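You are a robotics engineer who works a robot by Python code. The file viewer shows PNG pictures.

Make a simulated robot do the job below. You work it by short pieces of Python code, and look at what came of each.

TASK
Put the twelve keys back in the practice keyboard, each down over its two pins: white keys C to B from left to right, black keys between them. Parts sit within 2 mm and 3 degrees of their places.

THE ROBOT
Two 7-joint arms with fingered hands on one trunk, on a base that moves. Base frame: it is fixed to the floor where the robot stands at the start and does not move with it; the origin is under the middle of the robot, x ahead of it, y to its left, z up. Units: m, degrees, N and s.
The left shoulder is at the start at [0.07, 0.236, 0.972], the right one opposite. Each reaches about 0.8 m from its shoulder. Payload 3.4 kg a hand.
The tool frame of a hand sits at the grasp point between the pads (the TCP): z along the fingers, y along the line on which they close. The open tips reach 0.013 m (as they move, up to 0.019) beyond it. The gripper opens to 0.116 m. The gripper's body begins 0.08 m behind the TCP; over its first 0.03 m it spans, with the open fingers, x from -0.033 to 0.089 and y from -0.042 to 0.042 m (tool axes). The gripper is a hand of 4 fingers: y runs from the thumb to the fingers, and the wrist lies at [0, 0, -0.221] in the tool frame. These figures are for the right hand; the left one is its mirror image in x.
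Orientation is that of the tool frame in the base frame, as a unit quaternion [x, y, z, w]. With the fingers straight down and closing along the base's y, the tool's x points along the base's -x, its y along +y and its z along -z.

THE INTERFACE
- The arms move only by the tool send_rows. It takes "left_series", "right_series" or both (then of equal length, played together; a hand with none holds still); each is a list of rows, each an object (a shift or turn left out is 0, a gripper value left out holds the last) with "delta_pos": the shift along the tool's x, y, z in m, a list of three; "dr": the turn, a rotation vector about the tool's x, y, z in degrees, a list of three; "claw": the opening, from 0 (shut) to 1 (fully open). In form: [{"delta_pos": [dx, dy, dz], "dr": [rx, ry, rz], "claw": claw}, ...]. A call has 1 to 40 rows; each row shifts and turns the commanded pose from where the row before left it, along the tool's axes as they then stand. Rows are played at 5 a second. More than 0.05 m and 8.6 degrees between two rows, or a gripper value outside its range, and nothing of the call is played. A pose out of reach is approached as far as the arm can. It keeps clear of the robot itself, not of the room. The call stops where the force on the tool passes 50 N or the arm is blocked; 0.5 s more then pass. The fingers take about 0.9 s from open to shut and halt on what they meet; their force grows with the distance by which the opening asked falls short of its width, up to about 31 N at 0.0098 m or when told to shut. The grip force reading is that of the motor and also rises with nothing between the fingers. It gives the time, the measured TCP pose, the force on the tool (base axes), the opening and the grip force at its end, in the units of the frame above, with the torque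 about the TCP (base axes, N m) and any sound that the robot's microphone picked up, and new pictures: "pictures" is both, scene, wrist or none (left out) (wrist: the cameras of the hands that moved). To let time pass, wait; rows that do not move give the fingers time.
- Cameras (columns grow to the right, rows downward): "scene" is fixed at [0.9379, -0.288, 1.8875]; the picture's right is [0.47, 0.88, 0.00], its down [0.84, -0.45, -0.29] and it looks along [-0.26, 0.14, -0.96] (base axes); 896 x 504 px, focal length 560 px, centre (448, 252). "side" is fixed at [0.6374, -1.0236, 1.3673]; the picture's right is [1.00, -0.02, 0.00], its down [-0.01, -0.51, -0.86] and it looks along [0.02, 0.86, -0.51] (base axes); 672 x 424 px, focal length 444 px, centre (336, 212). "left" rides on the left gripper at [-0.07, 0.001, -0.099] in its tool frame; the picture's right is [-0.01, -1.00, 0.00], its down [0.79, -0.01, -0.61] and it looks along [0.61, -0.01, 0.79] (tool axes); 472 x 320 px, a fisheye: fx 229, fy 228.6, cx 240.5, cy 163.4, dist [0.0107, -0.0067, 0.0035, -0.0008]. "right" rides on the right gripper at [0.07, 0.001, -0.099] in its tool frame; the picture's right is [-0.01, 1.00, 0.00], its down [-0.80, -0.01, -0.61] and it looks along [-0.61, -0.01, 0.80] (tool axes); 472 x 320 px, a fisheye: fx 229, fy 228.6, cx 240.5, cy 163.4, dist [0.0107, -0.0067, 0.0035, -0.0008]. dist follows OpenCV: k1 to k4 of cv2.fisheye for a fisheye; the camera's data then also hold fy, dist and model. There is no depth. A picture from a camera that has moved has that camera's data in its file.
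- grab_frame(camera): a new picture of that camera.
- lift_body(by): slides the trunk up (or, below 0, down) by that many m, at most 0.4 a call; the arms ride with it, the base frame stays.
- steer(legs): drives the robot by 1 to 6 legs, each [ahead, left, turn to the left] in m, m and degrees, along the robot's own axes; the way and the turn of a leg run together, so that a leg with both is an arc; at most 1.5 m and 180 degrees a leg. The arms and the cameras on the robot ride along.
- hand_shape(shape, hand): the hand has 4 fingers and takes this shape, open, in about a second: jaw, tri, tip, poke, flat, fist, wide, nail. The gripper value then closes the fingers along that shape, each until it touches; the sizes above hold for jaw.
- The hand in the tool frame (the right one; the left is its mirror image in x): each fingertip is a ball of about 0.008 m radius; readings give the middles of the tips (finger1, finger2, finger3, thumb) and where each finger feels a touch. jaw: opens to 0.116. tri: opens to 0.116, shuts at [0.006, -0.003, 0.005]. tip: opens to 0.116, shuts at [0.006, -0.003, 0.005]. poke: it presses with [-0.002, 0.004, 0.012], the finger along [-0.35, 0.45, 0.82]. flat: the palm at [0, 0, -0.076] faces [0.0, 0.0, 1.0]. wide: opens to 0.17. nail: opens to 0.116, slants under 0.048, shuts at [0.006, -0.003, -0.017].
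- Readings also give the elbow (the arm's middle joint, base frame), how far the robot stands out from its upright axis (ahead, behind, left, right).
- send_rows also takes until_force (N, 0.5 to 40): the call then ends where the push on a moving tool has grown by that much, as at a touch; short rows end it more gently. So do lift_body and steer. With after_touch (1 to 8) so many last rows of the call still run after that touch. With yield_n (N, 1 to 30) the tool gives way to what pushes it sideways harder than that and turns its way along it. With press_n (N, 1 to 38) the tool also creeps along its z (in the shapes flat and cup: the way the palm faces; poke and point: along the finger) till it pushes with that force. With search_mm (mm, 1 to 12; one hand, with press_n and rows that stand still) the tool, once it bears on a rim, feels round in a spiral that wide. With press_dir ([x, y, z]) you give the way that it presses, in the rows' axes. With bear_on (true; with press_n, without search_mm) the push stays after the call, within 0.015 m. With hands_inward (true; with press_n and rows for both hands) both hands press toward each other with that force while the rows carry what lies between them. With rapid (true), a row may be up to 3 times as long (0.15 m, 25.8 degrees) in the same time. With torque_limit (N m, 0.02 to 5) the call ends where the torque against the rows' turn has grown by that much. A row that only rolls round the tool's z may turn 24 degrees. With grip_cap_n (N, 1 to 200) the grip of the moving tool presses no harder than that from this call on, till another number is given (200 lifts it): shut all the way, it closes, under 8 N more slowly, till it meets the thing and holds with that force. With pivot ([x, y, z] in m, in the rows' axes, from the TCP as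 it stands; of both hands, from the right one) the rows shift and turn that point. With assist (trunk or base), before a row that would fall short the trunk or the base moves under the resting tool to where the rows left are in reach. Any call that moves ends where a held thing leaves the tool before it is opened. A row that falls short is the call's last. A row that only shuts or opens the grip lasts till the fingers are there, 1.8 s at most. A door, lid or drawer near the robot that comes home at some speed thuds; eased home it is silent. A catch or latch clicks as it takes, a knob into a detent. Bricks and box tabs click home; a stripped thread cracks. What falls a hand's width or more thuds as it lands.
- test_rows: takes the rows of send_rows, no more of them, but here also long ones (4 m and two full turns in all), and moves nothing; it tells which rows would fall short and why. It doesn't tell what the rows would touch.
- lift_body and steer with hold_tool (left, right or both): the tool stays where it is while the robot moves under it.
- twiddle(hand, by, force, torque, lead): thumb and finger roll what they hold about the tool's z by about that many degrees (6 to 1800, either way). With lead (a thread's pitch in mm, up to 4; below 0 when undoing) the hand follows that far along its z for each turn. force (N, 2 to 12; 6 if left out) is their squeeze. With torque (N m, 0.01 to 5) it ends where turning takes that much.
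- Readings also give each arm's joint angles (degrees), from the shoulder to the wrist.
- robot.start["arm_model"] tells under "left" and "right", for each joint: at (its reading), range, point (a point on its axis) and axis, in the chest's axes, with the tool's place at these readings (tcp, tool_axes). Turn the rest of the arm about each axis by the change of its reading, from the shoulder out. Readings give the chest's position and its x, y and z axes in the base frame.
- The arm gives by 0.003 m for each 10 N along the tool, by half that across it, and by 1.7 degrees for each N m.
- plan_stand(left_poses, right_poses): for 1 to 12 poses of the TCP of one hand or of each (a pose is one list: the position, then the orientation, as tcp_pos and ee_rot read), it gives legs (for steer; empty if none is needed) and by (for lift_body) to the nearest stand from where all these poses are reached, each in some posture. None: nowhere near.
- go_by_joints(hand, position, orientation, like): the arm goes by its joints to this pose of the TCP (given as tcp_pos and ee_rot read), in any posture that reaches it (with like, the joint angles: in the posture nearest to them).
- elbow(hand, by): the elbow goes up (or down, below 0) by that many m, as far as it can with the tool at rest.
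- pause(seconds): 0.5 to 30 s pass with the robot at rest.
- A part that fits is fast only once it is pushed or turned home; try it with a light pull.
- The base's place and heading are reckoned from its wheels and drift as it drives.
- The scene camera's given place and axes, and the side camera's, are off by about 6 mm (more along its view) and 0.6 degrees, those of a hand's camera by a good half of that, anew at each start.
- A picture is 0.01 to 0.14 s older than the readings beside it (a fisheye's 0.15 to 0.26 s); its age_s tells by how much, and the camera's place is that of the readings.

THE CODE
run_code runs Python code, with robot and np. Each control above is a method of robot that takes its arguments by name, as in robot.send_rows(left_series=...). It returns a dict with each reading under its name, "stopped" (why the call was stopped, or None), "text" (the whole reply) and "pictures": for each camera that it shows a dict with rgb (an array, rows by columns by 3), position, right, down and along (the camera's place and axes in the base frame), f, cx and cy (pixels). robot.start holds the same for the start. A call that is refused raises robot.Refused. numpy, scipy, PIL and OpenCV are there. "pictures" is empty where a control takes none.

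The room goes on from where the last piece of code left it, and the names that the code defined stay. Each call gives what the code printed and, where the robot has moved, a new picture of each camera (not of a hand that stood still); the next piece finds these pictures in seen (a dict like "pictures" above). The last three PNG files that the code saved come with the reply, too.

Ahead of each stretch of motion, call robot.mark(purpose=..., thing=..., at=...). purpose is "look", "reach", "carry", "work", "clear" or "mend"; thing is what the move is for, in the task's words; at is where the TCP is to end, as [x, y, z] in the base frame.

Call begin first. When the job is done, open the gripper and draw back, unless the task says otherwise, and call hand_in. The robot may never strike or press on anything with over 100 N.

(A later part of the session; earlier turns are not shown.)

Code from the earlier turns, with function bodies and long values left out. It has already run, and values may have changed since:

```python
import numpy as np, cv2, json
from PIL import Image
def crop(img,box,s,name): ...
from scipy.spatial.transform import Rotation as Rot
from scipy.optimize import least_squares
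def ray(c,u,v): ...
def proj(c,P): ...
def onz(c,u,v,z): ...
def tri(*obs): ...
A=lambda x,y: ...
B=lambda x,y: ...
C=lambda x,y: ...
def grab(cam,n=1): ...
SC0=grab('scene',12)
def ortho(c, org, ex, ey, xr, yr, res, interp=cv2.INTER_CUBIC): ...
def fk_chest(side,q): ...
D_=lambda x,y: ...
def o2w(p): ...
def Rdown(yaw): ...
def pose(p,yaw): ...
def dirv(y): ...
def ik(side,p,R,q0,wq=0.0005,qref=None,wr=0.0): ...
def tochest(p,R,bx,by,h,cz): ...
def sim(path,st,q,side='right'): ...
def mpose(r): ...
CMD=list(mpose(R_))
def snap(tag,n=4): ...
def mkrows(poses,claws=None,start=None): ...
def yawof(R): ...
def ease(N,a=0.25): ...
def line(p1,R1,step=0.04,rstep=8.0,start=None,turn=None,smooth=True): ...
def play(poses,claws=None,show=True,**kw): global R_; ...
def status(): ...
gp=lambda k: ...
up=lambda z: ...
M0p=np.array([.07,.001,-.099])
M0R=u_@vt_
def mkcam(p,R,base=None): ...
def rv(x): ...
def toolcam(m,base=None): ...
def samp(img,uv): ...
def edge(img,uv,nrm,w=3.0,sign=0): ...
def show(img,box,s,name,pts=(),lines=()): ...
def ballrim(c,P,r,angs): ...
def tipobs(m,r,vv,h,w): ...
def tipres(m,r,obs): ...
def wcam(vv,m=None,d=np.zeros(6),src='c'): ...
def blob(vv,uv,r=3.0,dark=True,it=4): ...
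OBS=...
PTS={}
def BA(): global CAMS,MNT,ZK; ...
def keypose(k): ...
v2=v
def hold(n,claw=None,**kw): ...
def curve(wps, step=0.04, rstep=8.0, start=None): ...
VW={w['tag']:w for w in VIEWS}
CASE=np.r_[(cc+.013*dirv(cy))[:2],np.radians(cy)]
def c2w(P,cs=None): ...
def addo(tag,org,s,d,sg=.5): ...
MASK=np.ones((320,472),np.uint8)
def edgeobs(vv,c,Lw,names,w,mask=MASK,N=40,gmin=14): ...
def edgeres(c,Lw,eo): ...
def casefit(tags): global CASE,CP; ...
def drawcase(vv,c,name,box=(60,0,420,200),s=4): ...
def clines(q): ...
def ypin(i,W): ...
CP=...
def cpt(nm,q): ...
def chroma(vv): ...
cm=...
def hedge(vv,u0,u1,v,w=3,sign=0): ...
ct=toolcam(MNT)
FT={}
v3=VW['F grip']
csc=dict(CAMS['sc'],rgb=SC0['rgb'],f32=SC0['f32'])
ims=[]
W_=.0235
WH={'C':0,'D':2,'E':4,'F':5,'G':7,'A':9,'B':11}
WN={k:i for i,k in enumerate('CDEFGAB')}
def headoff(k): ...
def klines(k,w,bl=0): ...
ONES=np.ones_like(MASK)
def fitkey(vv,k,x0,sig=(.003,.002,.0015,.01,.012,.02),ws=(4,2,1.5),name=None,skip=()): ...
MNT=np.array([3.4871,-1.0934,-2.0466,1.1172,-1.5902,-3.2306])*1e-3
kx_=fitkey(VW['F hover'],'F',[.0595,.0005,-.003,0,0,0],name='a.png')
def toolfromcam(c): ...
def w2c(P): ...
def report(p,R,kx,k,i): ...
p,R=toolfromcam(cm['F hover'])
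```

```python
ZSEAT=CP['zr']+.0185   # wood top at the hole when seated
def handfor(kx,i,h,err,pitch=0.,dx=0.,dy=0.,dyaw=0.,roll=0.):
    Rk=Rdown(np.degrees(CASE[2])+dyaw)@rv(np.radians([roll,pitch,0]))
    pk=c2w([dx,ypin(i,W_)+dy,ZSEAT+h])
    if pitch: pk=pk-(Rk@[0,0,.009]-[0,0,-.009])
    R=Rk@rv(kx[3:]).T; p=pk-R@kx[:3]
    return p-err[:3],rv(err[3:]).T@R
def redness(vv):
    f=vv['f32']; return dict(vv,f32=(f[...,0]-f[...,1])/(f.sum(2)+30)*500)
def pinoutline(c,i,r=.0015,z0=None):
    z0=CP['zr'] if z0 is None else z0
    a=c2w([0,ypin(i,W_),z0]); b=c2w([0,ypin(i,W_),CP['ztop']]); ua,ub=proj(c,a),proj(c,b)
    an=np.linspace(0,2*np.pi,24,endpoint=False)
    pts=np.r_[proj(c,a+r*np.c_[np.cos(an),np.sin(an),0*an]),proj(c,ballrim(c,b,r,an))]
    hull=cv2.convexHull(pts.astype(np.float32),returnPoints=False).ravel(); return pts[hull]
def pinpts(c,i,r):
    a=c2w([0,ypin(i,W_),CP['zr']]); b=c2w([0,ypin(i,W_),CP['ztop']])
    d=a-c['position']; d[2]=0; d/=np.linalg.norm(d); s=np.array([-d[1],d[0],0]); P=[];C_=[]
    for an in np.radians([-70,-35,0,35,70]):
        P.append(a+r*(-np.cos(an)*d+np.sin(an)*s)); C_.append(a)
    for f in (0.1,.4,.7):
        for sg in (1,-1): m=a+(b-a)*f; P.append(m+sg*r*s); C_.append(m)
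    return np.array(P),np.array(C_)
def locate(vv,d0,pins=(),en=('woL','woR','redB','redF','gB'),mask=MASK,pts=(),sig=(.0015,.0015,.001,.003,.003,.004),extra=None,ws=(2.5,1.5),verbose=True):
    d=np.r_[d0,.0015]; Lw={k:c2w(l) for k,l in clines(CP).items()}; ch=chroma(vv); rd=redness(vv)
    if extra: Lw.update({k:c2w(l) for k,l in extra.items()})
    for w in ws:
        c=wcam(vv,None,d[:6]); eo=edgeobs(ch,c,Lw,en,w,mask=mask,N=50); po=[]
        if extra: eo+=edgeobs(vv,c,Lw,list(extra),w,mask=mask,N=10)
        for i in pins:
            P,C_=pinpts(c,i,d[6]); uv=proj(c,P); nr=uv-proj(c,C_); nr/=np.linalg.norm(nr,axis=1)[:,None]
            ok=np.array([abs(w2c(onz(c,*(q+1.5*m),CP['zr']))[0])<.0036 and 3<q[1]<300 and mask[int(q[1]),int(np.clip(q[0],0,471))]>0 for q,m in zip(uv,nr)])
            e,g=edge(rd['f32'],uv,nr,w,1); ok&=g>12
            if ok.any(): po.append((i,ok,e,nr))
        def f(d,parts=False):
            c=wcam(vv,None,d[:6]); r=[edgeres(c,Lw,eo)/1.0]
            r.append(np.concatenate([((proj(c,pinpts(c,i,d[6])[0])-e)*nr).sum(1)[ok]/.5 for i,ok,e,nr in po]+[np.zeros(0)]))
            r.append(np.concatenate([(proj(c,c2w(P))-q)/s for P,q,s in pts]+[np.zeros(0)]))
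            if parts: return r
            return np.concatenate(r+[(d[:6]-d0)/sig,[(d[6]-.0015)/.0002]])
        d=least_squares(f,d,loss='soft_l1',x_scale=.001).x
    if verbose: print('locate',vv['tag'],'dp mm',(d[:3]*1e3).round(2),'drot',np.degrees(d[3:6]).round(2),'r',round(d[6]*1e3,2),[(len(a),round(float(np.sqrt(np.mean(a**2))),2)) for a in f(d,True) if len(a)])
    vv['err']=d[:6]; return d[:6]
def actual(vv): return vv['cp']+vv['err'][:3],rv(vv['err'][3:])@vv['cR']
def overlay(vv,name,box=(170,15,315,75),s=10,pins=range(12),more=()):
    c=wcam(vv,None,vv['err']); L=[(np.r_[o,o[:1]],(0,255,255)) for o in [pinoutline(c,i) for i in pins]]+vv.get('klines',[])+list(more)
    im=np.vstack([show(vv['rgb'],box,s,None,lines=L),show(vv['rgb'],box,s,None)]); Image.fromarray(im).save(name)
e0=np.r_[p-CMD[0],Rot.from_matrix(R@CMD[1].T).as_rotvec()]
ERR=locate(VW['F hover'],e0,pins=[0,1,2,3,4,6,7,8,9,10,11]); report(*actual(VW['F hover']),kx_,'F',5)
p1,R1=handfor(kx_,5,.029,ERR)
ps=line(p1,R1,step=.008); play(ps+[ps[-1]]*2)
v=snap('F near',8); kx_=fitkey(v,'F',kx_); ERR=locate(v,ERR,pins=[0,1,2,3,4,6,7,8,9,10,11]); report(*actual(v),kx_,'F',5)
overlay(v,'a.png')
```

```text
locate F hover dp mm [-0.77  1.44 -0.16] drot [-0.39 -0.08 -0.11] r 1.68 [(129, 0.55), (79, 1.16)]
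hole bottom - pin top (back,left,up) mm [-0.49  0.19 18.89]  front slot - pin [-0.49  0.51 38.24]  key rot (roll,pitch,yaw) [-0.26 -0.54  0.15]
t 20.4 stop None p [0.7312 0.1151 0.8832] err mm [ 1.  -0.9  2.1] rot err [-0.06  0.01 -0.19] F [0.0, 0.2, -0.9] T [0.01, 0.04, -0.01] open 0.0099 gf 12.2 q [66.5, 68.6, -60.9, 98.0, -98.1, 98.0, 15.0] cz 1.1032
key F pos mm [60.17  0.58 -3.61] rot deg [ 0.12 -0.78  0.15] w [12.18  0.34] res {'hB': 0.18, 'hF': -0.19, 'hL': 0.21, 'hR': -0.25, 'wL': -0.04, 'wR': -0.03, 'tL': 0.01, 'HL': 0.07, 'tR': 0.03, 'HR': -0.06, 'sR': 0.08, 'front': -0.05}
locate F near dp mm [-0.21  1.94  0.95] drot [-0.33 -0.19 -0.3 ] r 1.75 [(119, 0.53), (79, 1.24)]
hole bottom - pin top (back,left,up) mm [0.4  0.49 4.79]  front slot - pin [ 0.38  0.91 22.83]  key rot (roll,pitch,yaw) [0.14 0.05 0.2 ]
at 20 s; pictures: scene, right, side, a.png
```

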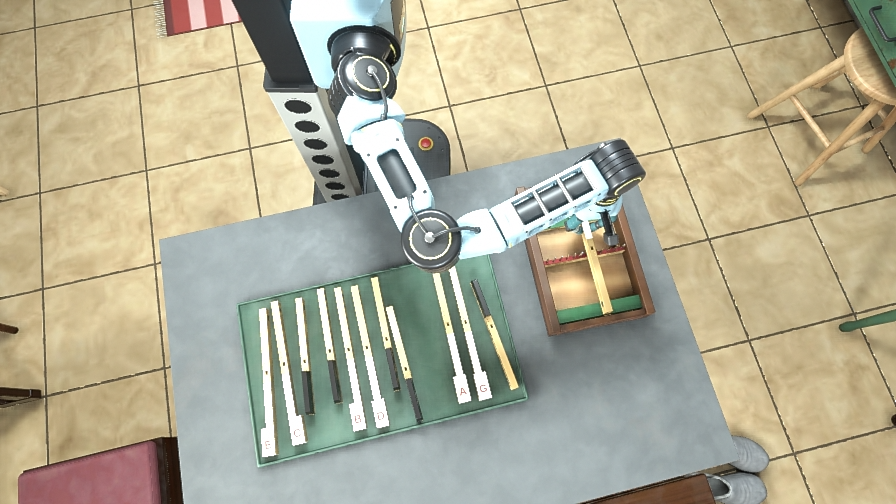

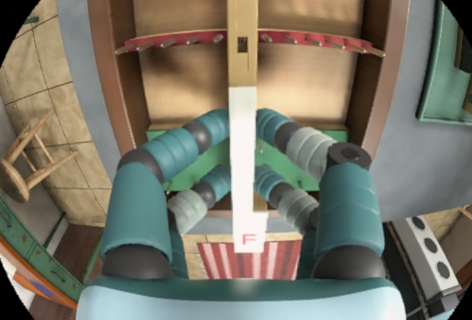

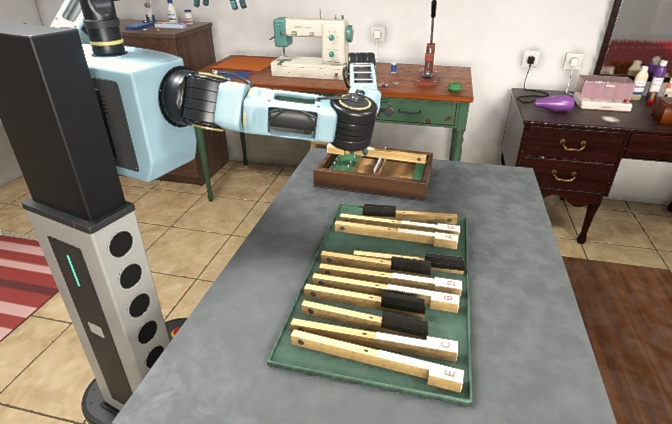

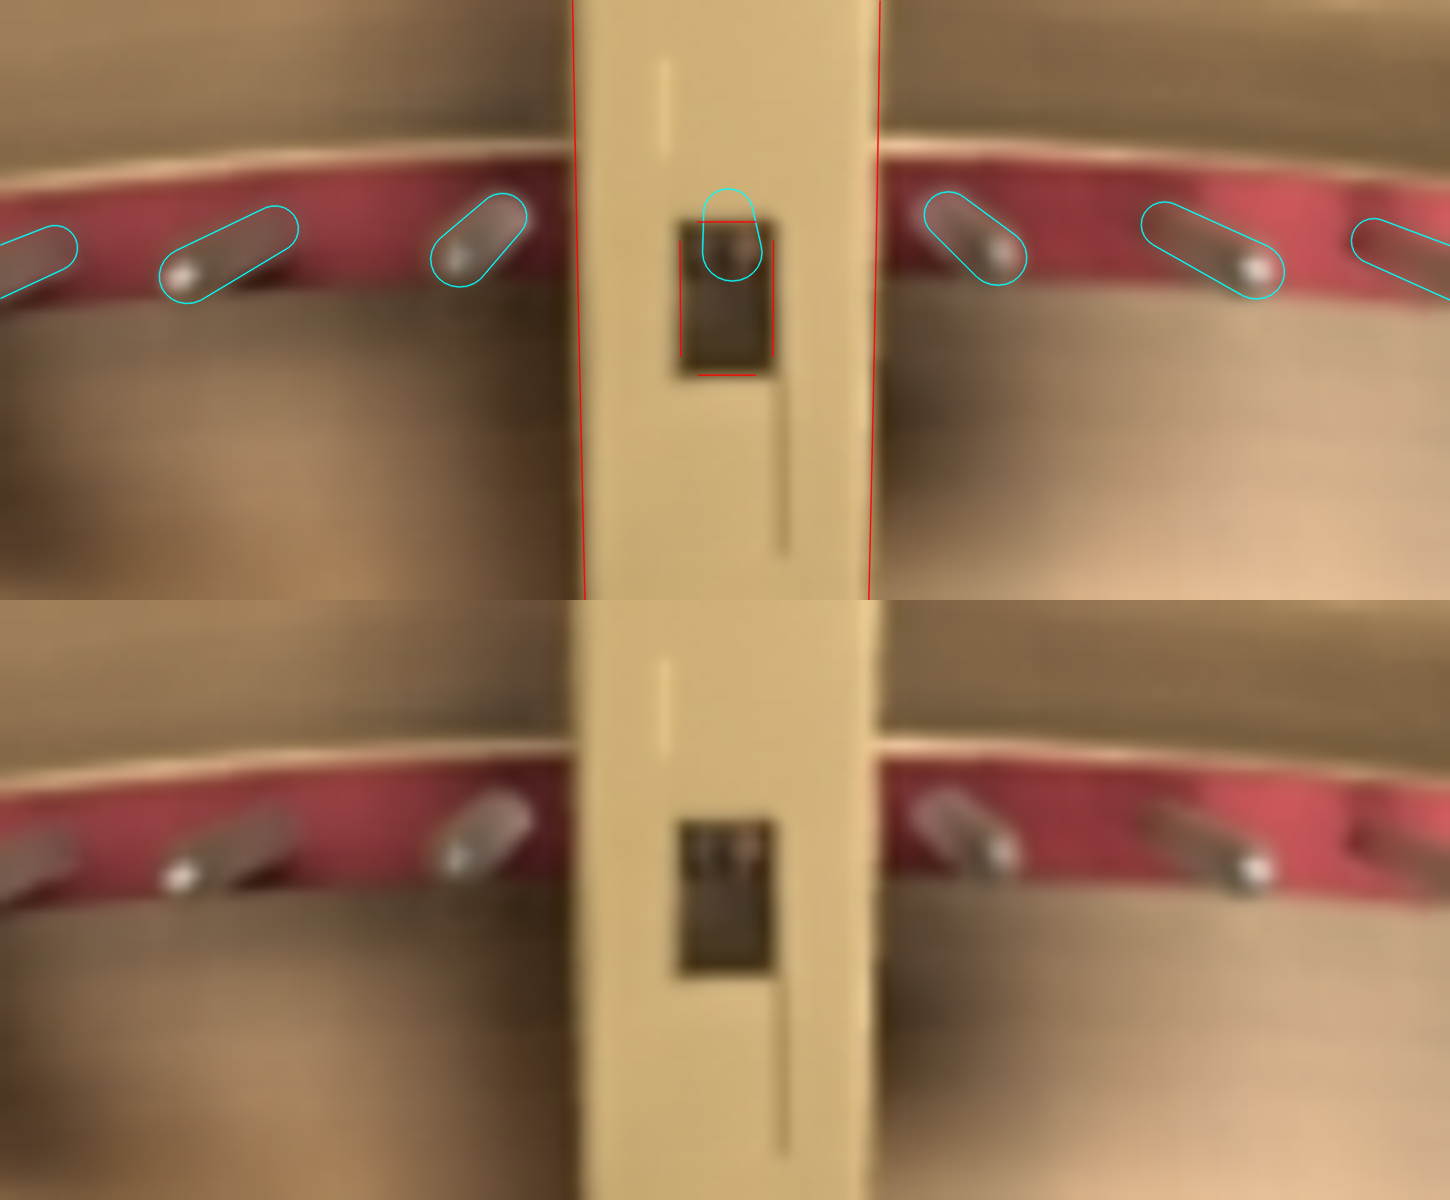

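```python
R_=robot.pause(seconds=0.5); status()
v=snap('F near2',8); kx_=fitkey(v,'F',kx_); ERR=locate(v,ERR,pins=[0,1,2,3,4,6,7,8,9,10,11]); report(*actual(v),kx_,'F',5)
c=wcam(v,None,ERR)
P=c2w([cpt(('wt',i),CP) for i in range(7)]+[cpt(('kt',i),CP) for i in (1,3,6,8,10)]+[cpt(('wb',i),CP) for i in range(7)])
show(v['rgb'],(140,110,340,210),7,'a.png',pts=[(proj(c,P),(0,0,255))],lines=[(proj(c,np.linspace(*c2w(l),30)),(0,255,255)) for l in clines(CP).values()]);
```

```text
t 20.9 stop None p [0.7313 0.1151 0.8832] err mm [ 1.1 -0.9  2.1] rot err [-0.06  0.01 -0.19] F [0.6, 0.6, -1.3] T [0.02, -0.01, 0.0] open 0.0099 gf 12.1 q [66.5, 68.6, -60.9, 98.0, -98.1, 98.0, 15.0] cz 1.1032
key F pos mm [60.11  0.58 -3.18] rot deg [ 0.21 -0.9   0.15] w [12.23  0.36] res {'hB': 0.16, 'hF': -0.19, 'hL': 0.21, 'hR': -0.23, 'wL': -0.06, 'wR': -0.01, 'tL': 0.03, 'HL': 0.05, 'tR': 0.01, 'HR': -0.07, 'sR': 0.18, 'front': -0.09}
locate F near2 dp mm [-0.57  1.85 -0.6 ] drot [-0.22 -0.29 -0.24] r 1.78 [(120, 0.47), (72, 1.06)]
hole bottom - pin top (back,left,up) mm [0.01 0.42 2.87]  front slot - pin [-0.01  0.71 21.04]  key rot (roll,pitch,yaw) [ 0.35 -0.02  0.14]
at 21 s; pictures: scene, side, a.png
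```

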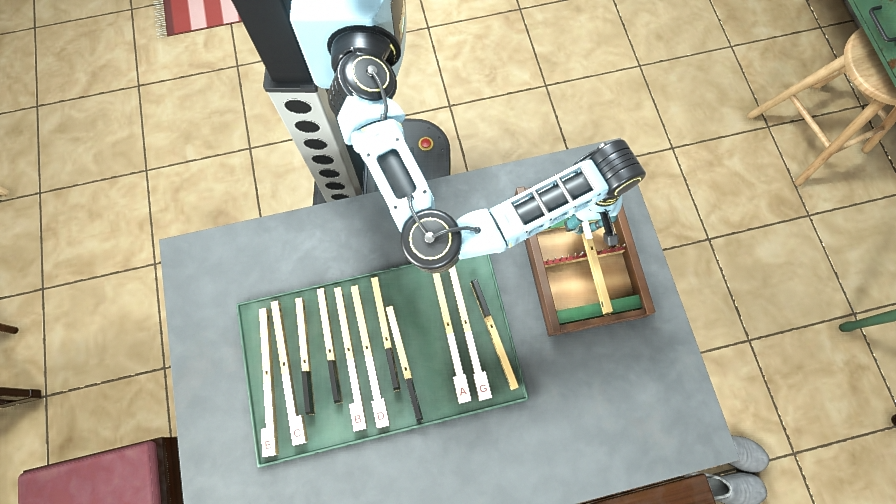

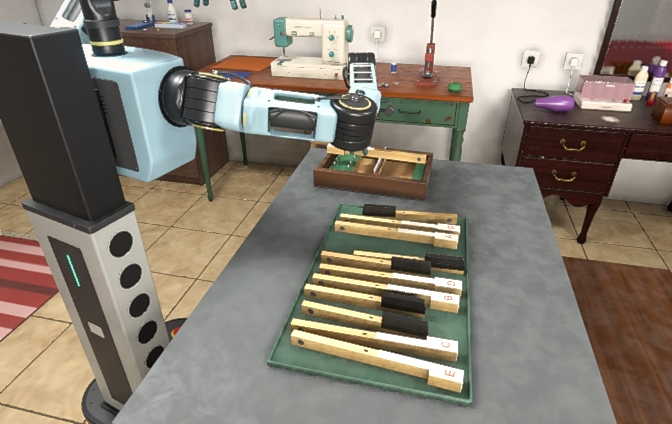

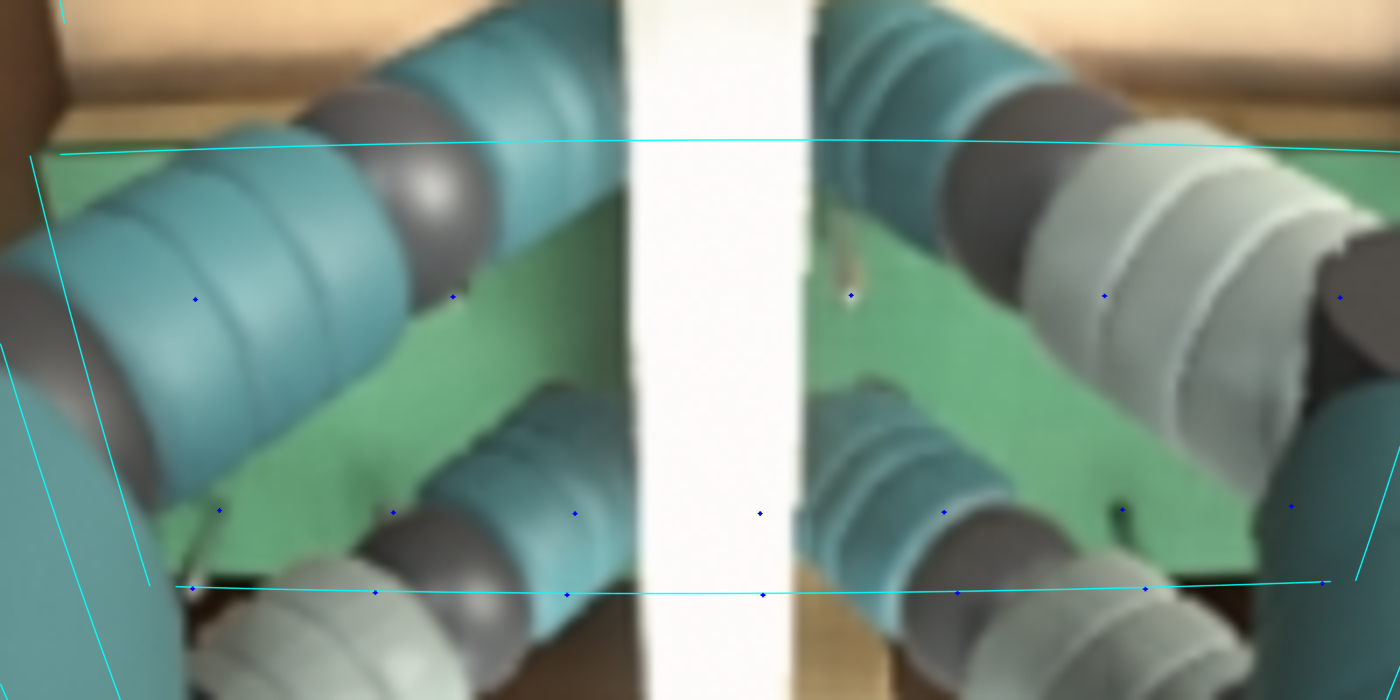

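```python
robot.mark(purpose='carry',thing='white key F',at=[float(x) for x in handfor(kx_,5,0,ERR)[0]])
hs=[.028,.026,.024,.022,.019,.016,.013]
ps=[handfor(kx_,5,h,ERR,roll=.3) for h in hs]
play(ps+[ps[-1]]*4,until_force=3); print(R_.get('right_mean force'))
v=snap('F in',8); kx2=fitkey(v,'F',kx_); E2=locate(v,ERR,pins=[0,1,2,3,7,8,9,10,11]); report(*actual(v),kx2,'F',5); overlay(v,'a.png')
```

```text
t 23.3 stop None p [0.7316 0.113  0.8667] err mm [ 1.5 -2.6  0.9] rot err [-0.15 -0.2   0.13] F [-0.7, 0.6, -0.5] T [0.01, 0.03, 0.05] open 0.0099 gf 11.6 q [64.8, 68.9, -61.6, 98.2, -98.9, 95.8, 14.5] cz 1.1032
[0.27, 1.05, -0.36]
key F pos mm [60.08  0.21 -3.04] rot deg [ 0.29 -0.98 -0.14] w [12.24  0.3 ] res {'hB': 0.2, 'hF': -0.25, 'hL': 0.27, 'hR': -0.18, 'wL': -0.04, 'wR': 0.11, 'tL': 0.04, 'HL': 0.01, 'tR': -0.07, 'HR': 0.02, 'sR': 0.24, 'front': -0.1}
locate F in dp mm [-0.27  0.59 -1.4 ] drot [-0.24 -0.4   0.06] r 1.75 [(115, 0.55), (69, 1.6)]
hole bottom - pin top (back,left,up) mm [  0.65  -0.3  -13.27]  front slot - pin [ 0.71 -1.58  4.8 ]  key rot (roll,pitch,yaw) [ 0.39  0.03 -0.6 ]
at 23 s; pictures: scene, right, side, a.png
```

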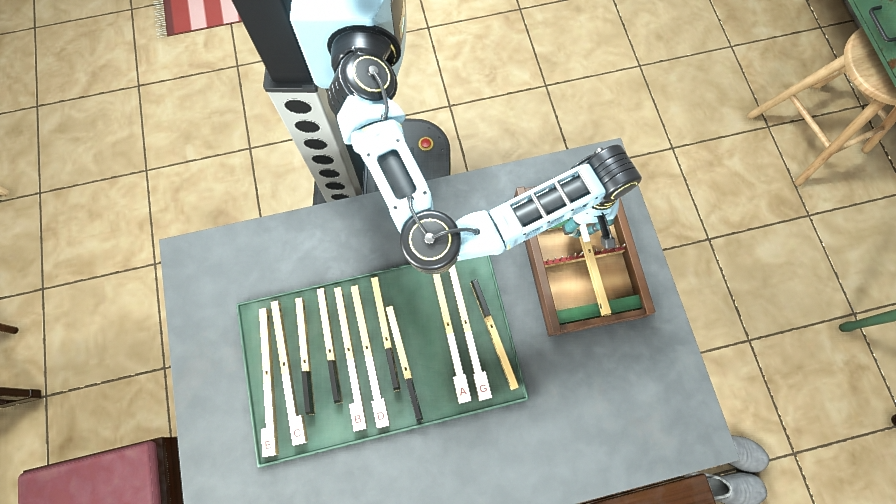

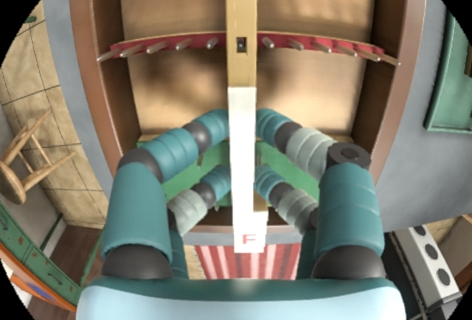

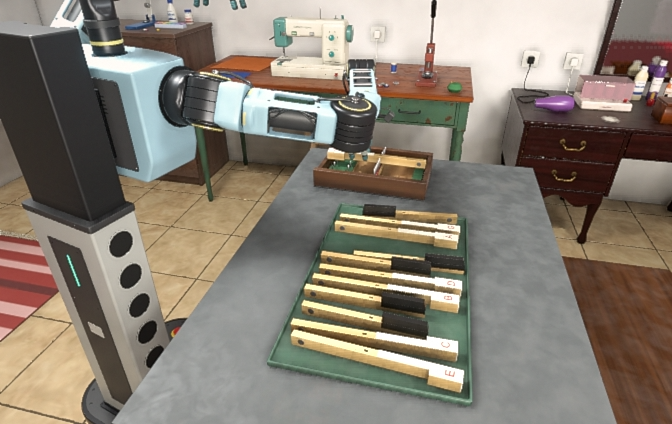

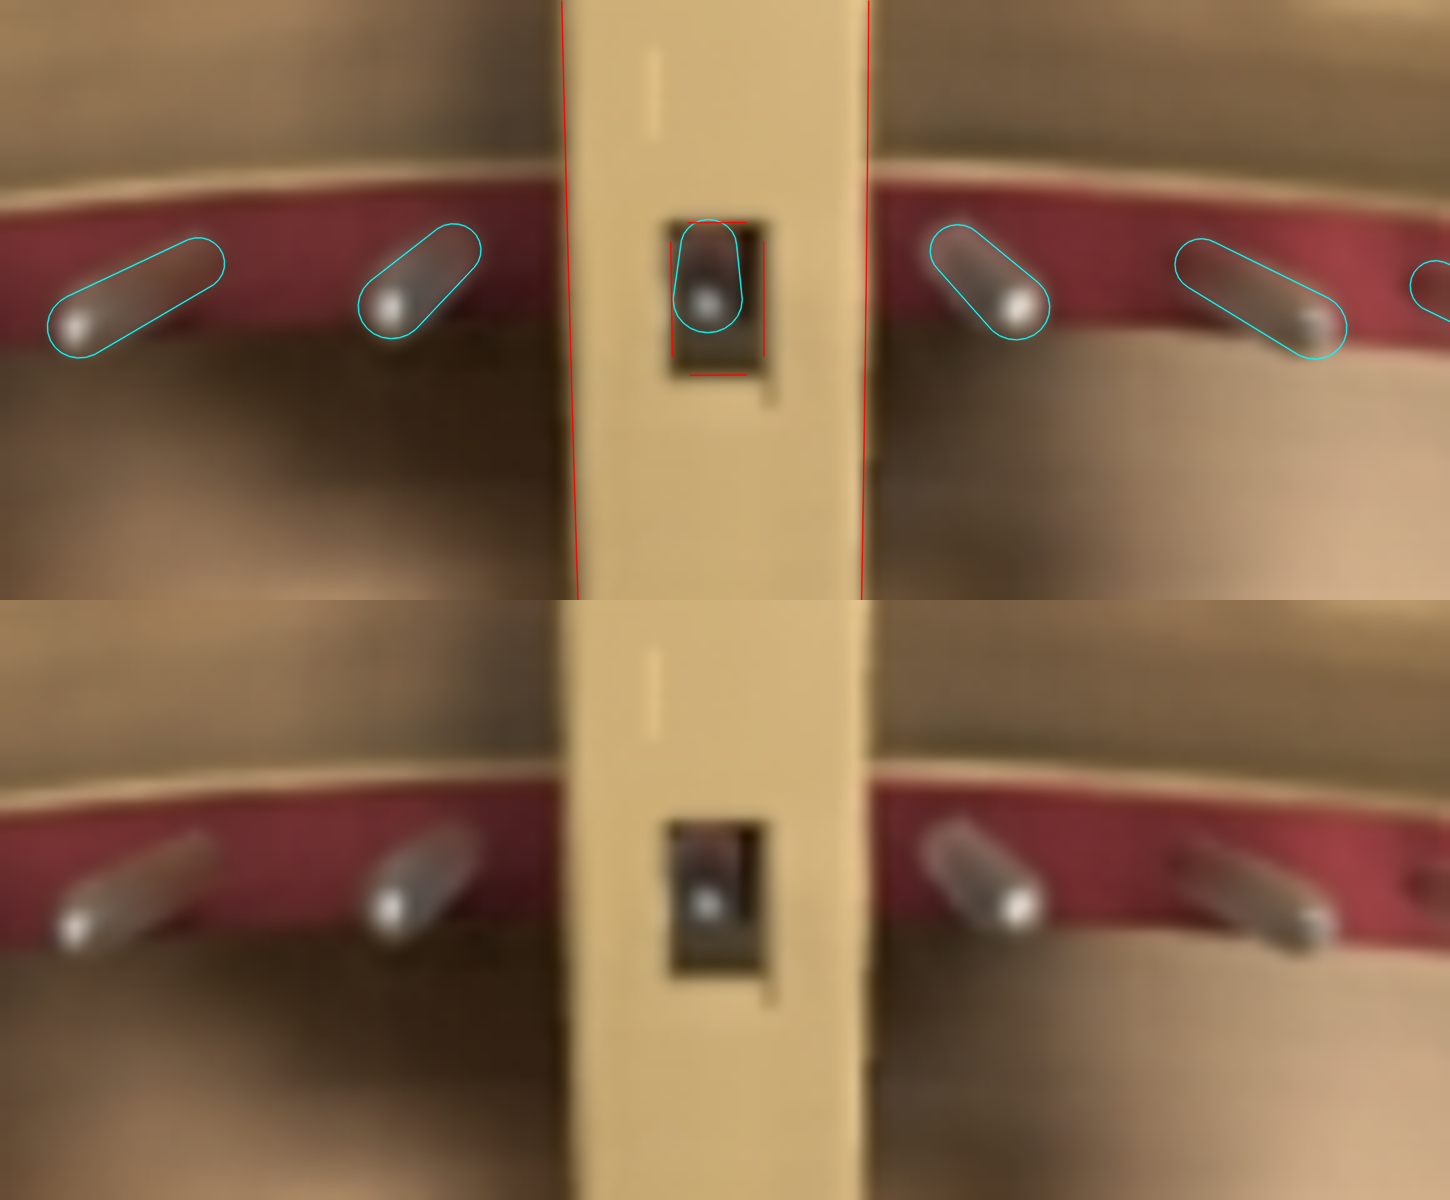

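```python
ERR=E2.copy(); kx_=np.r_[kx2[0],kx_[1],kx2[2],kx2[3],kx2[4],kx_[5]]
hs=[.0115,.011,.010,.008,.006,.004,.002,.001]
ps=[handfor(kx_,5,h,ERR,roll=.3) for h in hs]
play(ps+[ps[-1]]*4,until_force=3); print(R_.get('right_mean force'))
v=snap('F down',8); kx2=fitkey(v,'F',kx_); E2=locate(v,ERR,pins=[0,1,2,3,7,8,9,10,11]); report(*actual(v),kx2,'F',5); overlay(v,'a.png')
```

```text
t 25.4 stop stopped in row 8 (right hand): the force on the tool changed by as much as was asked; the commanded pose now lies on the row's line, as far along as the tool got p [0.7319 0.1153 0.8609] err mm [ 2.1 -1.5  6.3] rot err [-0.15 -0.01 -0.02] F [-1.6, -1.4, -0.2] T [-0.03, 0.03, 0.01] open 0.0099 gf 12.0 q [64.2, 68.4, -61.9, 97.6, -99.3, 95.1, 14.8] cz 1.1031
None
key F pos mm [60.17  0.34 -3.68] rot deg [ 0.19 -0.81  0.12] w [12.2   0.28] res {'hB': 0.2, 'hF': -0.2, 'hL': -0.02, 'hR': -0.64, 'wL': -0.09, 'wR': -0.03, 'tL': -0.03, 'HL': 0.04, 'tR': -0.05, 'HR': 0.03, 'sR': -0.04, 'front': 0.05}
locate F down dp mm [-0.17  0.95  0.83] drot [-0.2  -0.37 -0.11] r 1.92 [(73, 0.6), (68, 1.05)]
hole bottom - pin top (back,left,up) mm [  0.11   0.51 -21.61]  front slot - pin [ 0.1   0.82 -3.75]  key rot (roll,pitch,yaw) [0.23 0.13 0.15]
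at 25 s; pictures: scene, right, side, a.png
```

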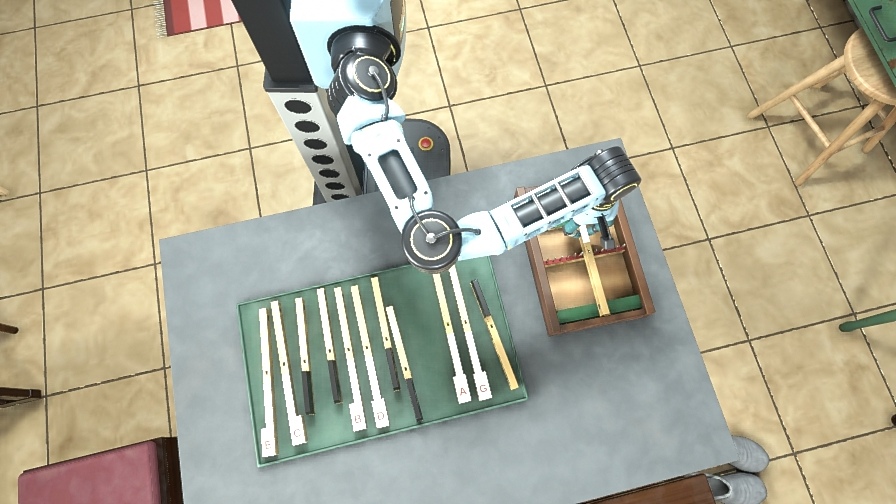

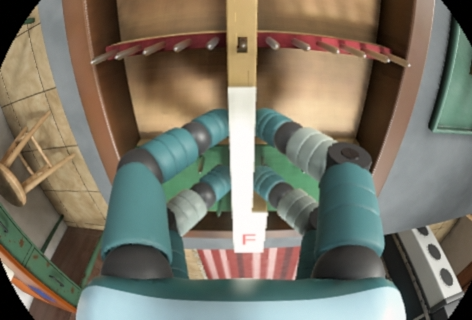

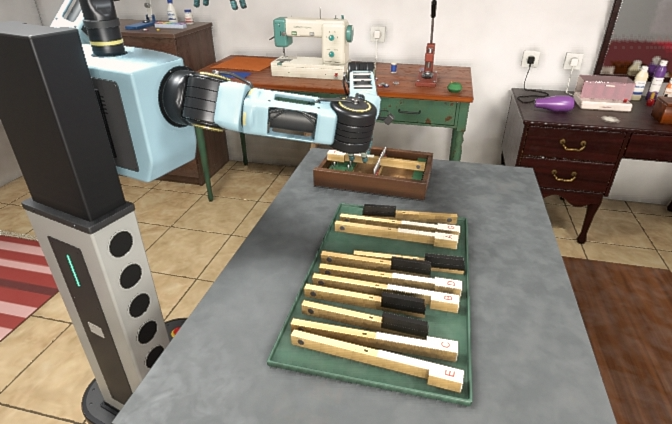

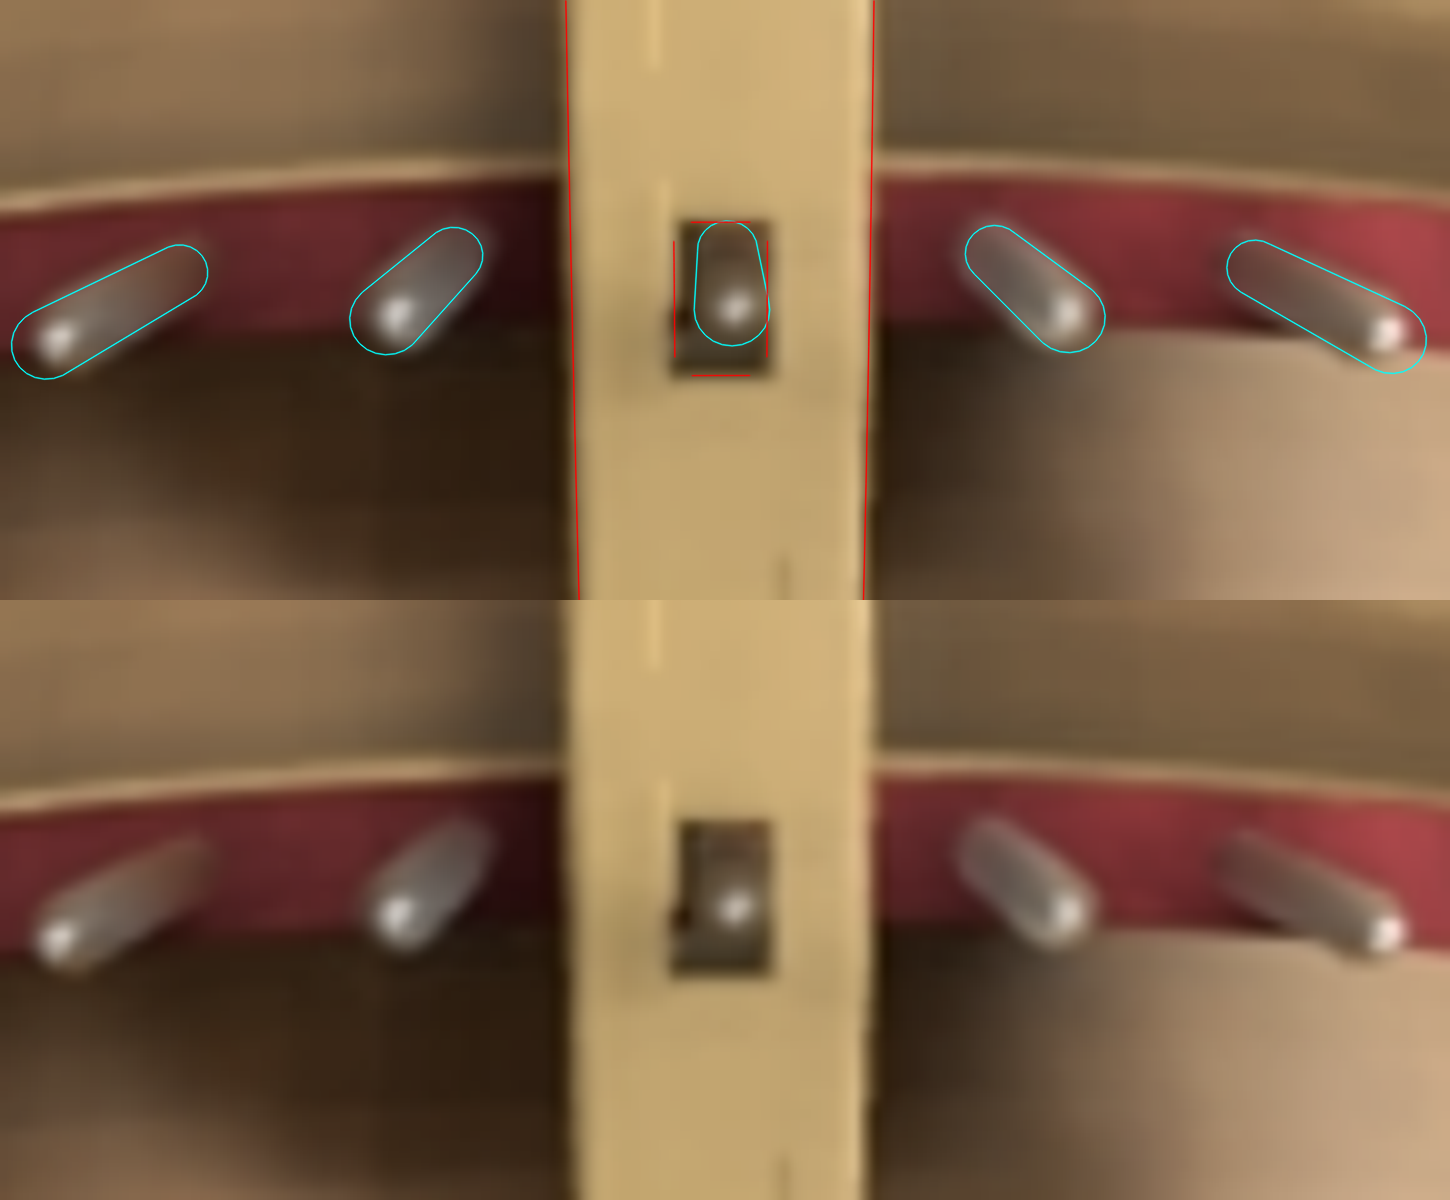

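```python
R_=robot.pause(seconds=0.5); status(); print(R_.get('right_mean force'))
v=snap('F down2',8); kx2=fitkey(v,'F',kx_); E2=locate(v,ERR+[0,0,.0035,0,0,0],pins=[0,1,2,3,4,6,7,8,9,10,11],sig=(.0015,.0015,.003,.003,.003,.004),ws=(3,2,1.5)); report(*actual(v),kx2,'F',5); overlay(v,'a.png')
```

```text
t 25.9 stop None p [0.732  0.1154 0.8609] err mm [ 2.2 -1.4  6.3] rot err [-0.26  0.01 -0.13] F [-1.4, -3.1, 0.7] T [-0.01, 0.05, 0.03] open 0.0098 gf 11.9 q [64.2, 68.2, -61.9, 97.4, -99.3, 95.2, 14.7] cz 1.1025
[-1.03, -2.25, 0.19]
key F pos mm [60.17  0.36 -3.49] rot deg [ 0.21 -0.89  0.1 ] w [12.21  0.29] res {'hB': 0.21, 'hF': -0.21, 'hL': 0.08, 'hR': -0.2, 'wL': -0.04, 'wR': -0.0, 'tL': -0.03, 'HL': 0.04, 'tR': -0.01, 'HR': -0.0, 'sR': -0.05, 'front': 0.04}
locate F down2 dp mm [-0.05  0.92  3.33] drot [-0.17 -0.43 -0.12] r 1.93 [(118, 0.53), (78, 0.82)]
hole bottom - pin top (back,left,up) mm [  0.22   0.5  -19.25]  front slot - pin [ 0.21  0.81 -1.32]  key rot (roll,pitch,yaw) [0.3  0.1  0.14]
at 26 s; pictures: scene, side, a.png
```

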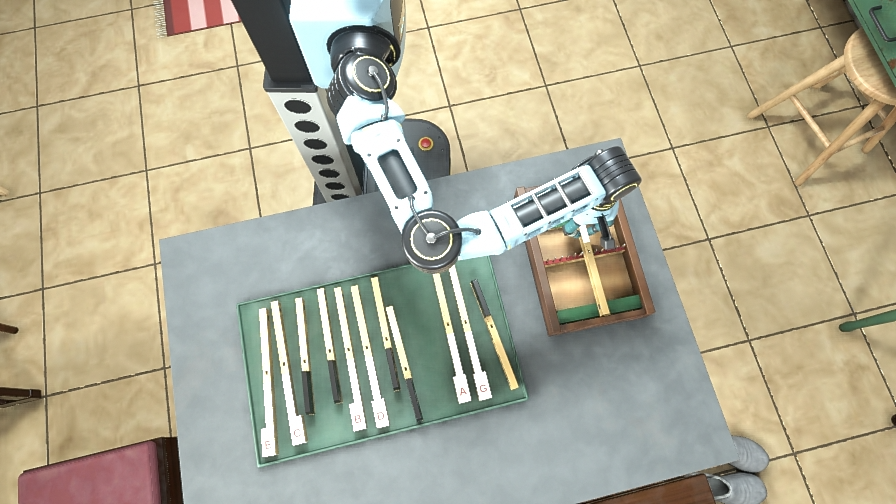

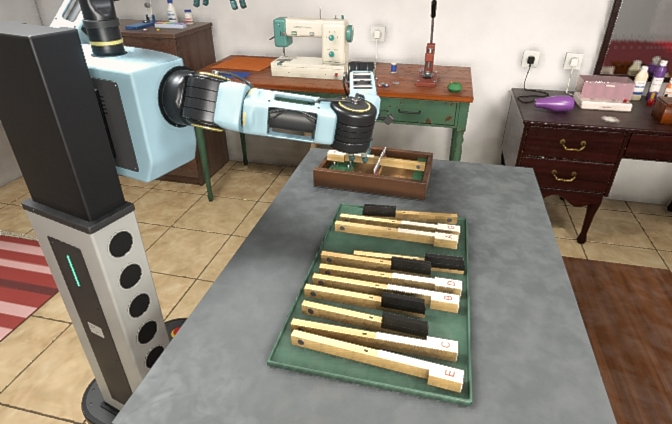

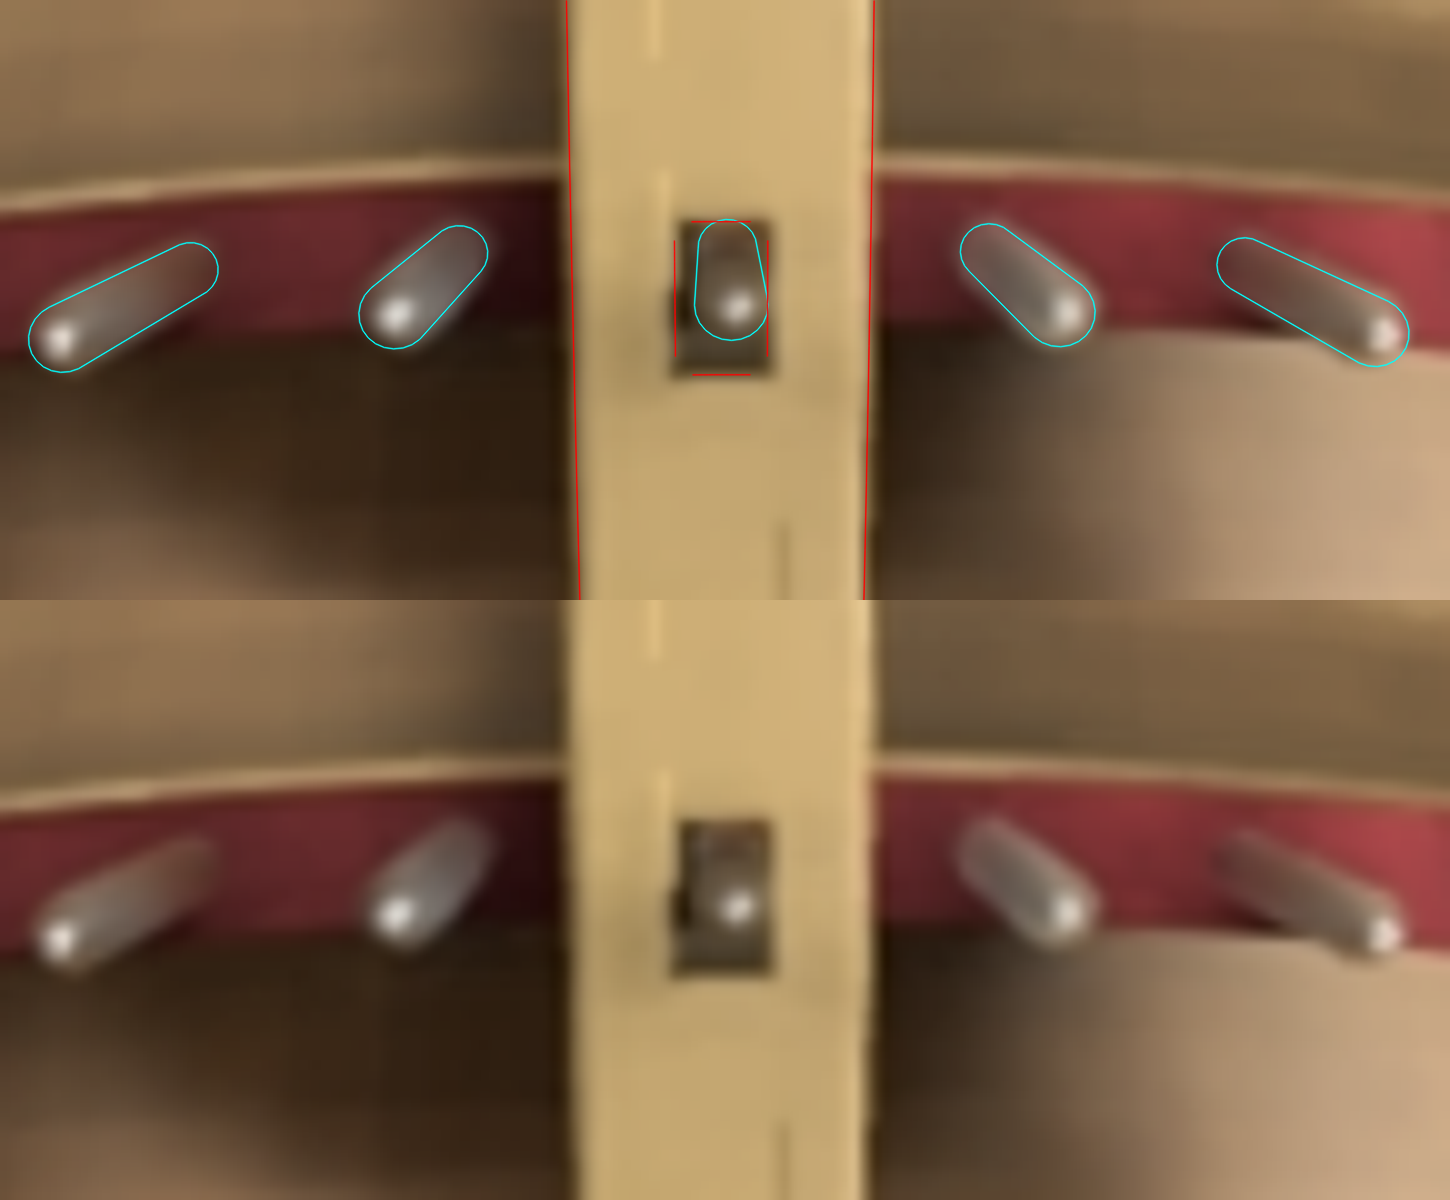

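```python
CMD[0]=CMD[0]+up(.0043)
robot.mark(purpose='clear',thing='white key F',at=[float(x) for x in CMD[0]])
p1=CMD[0]+up(-.001)-.0005*dirv(np.degrees(CASE[2])+90)
play([(p1,CMD[1])]*5,[None,.15,.15,.15,.15]); print(R_['right_fingertips'],R_.get('right_touch'),[l for l in R_['text'].split('\n') if 'sound' in l or 'hear' in l])
v=snap('F rel',8); E2=locate(v,ERR,pins=[0,1,2,3,4,6,7,8,9,10,11],sig=(.0015,.0015,.003,.003,.003,.004),ws=(3,2,1.5))
kx2=fitkey(v,'F',kx_+[0,0,.005,0,0,0],sig=(.003,.002,.004,.01,.03,.02),name='b.png'); report(*actual(v),kx2,'F',5); overlay(v,'a.png')
```

```text
t 27.5 stop None p [0.732  0.1166 0.8599] err mm [2.3 0.3 2. ] rot err [-0.04 -0.03 -0.13] F [0.1, 0.9, 3.1] T [0.03, 0.04, -0.06] open 0.0162 gf 0.0 q [64.2, 68.3, -61.9, 97.3, -99.4, 95.0, 14.7] cz 1.1023
[[0.0194, 0.0151, 0.0042], [-0.0196, 0.013, 0.0032], [-0.0193, -0.0142, 0.004], [0.0193, -0.0147, 0.0045]] [None, [-0.0207, 0.0118, 0.0091], None, None] []
locate F rel dp mm [ 0.72  2.36 -0.38] drot [-0.11 -0.37 -0.23] r 1.93 [(112, 0.53), (80, 1.12)]
key F pos mm [60.06  1.36 -4.52] rot deg [ 0.06 -0.69  0.4 ] w [12.13  0.33] res {'hB': 0.3, 'hF': -0.36, 'hL': 0.65, 'hR': -0.09, 'wL': 0.12, 'wR': 0.15, 'tL': -0.06, 'HL': 0.12, 'tR': -0.1, 'HR': 0.03, 'sR': 0.22, 'front': -0.06}
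hole bottom - pin top (back,left,up) mm [  0.43   0.44 -18.72]  front slot - pin [ 0.39  1.63 -1.04]  key rot (roll,pitch,yaw) [0.19 0.22 0.55]
at 28 s; pictures: scene, right, side, b.png, a.png
```

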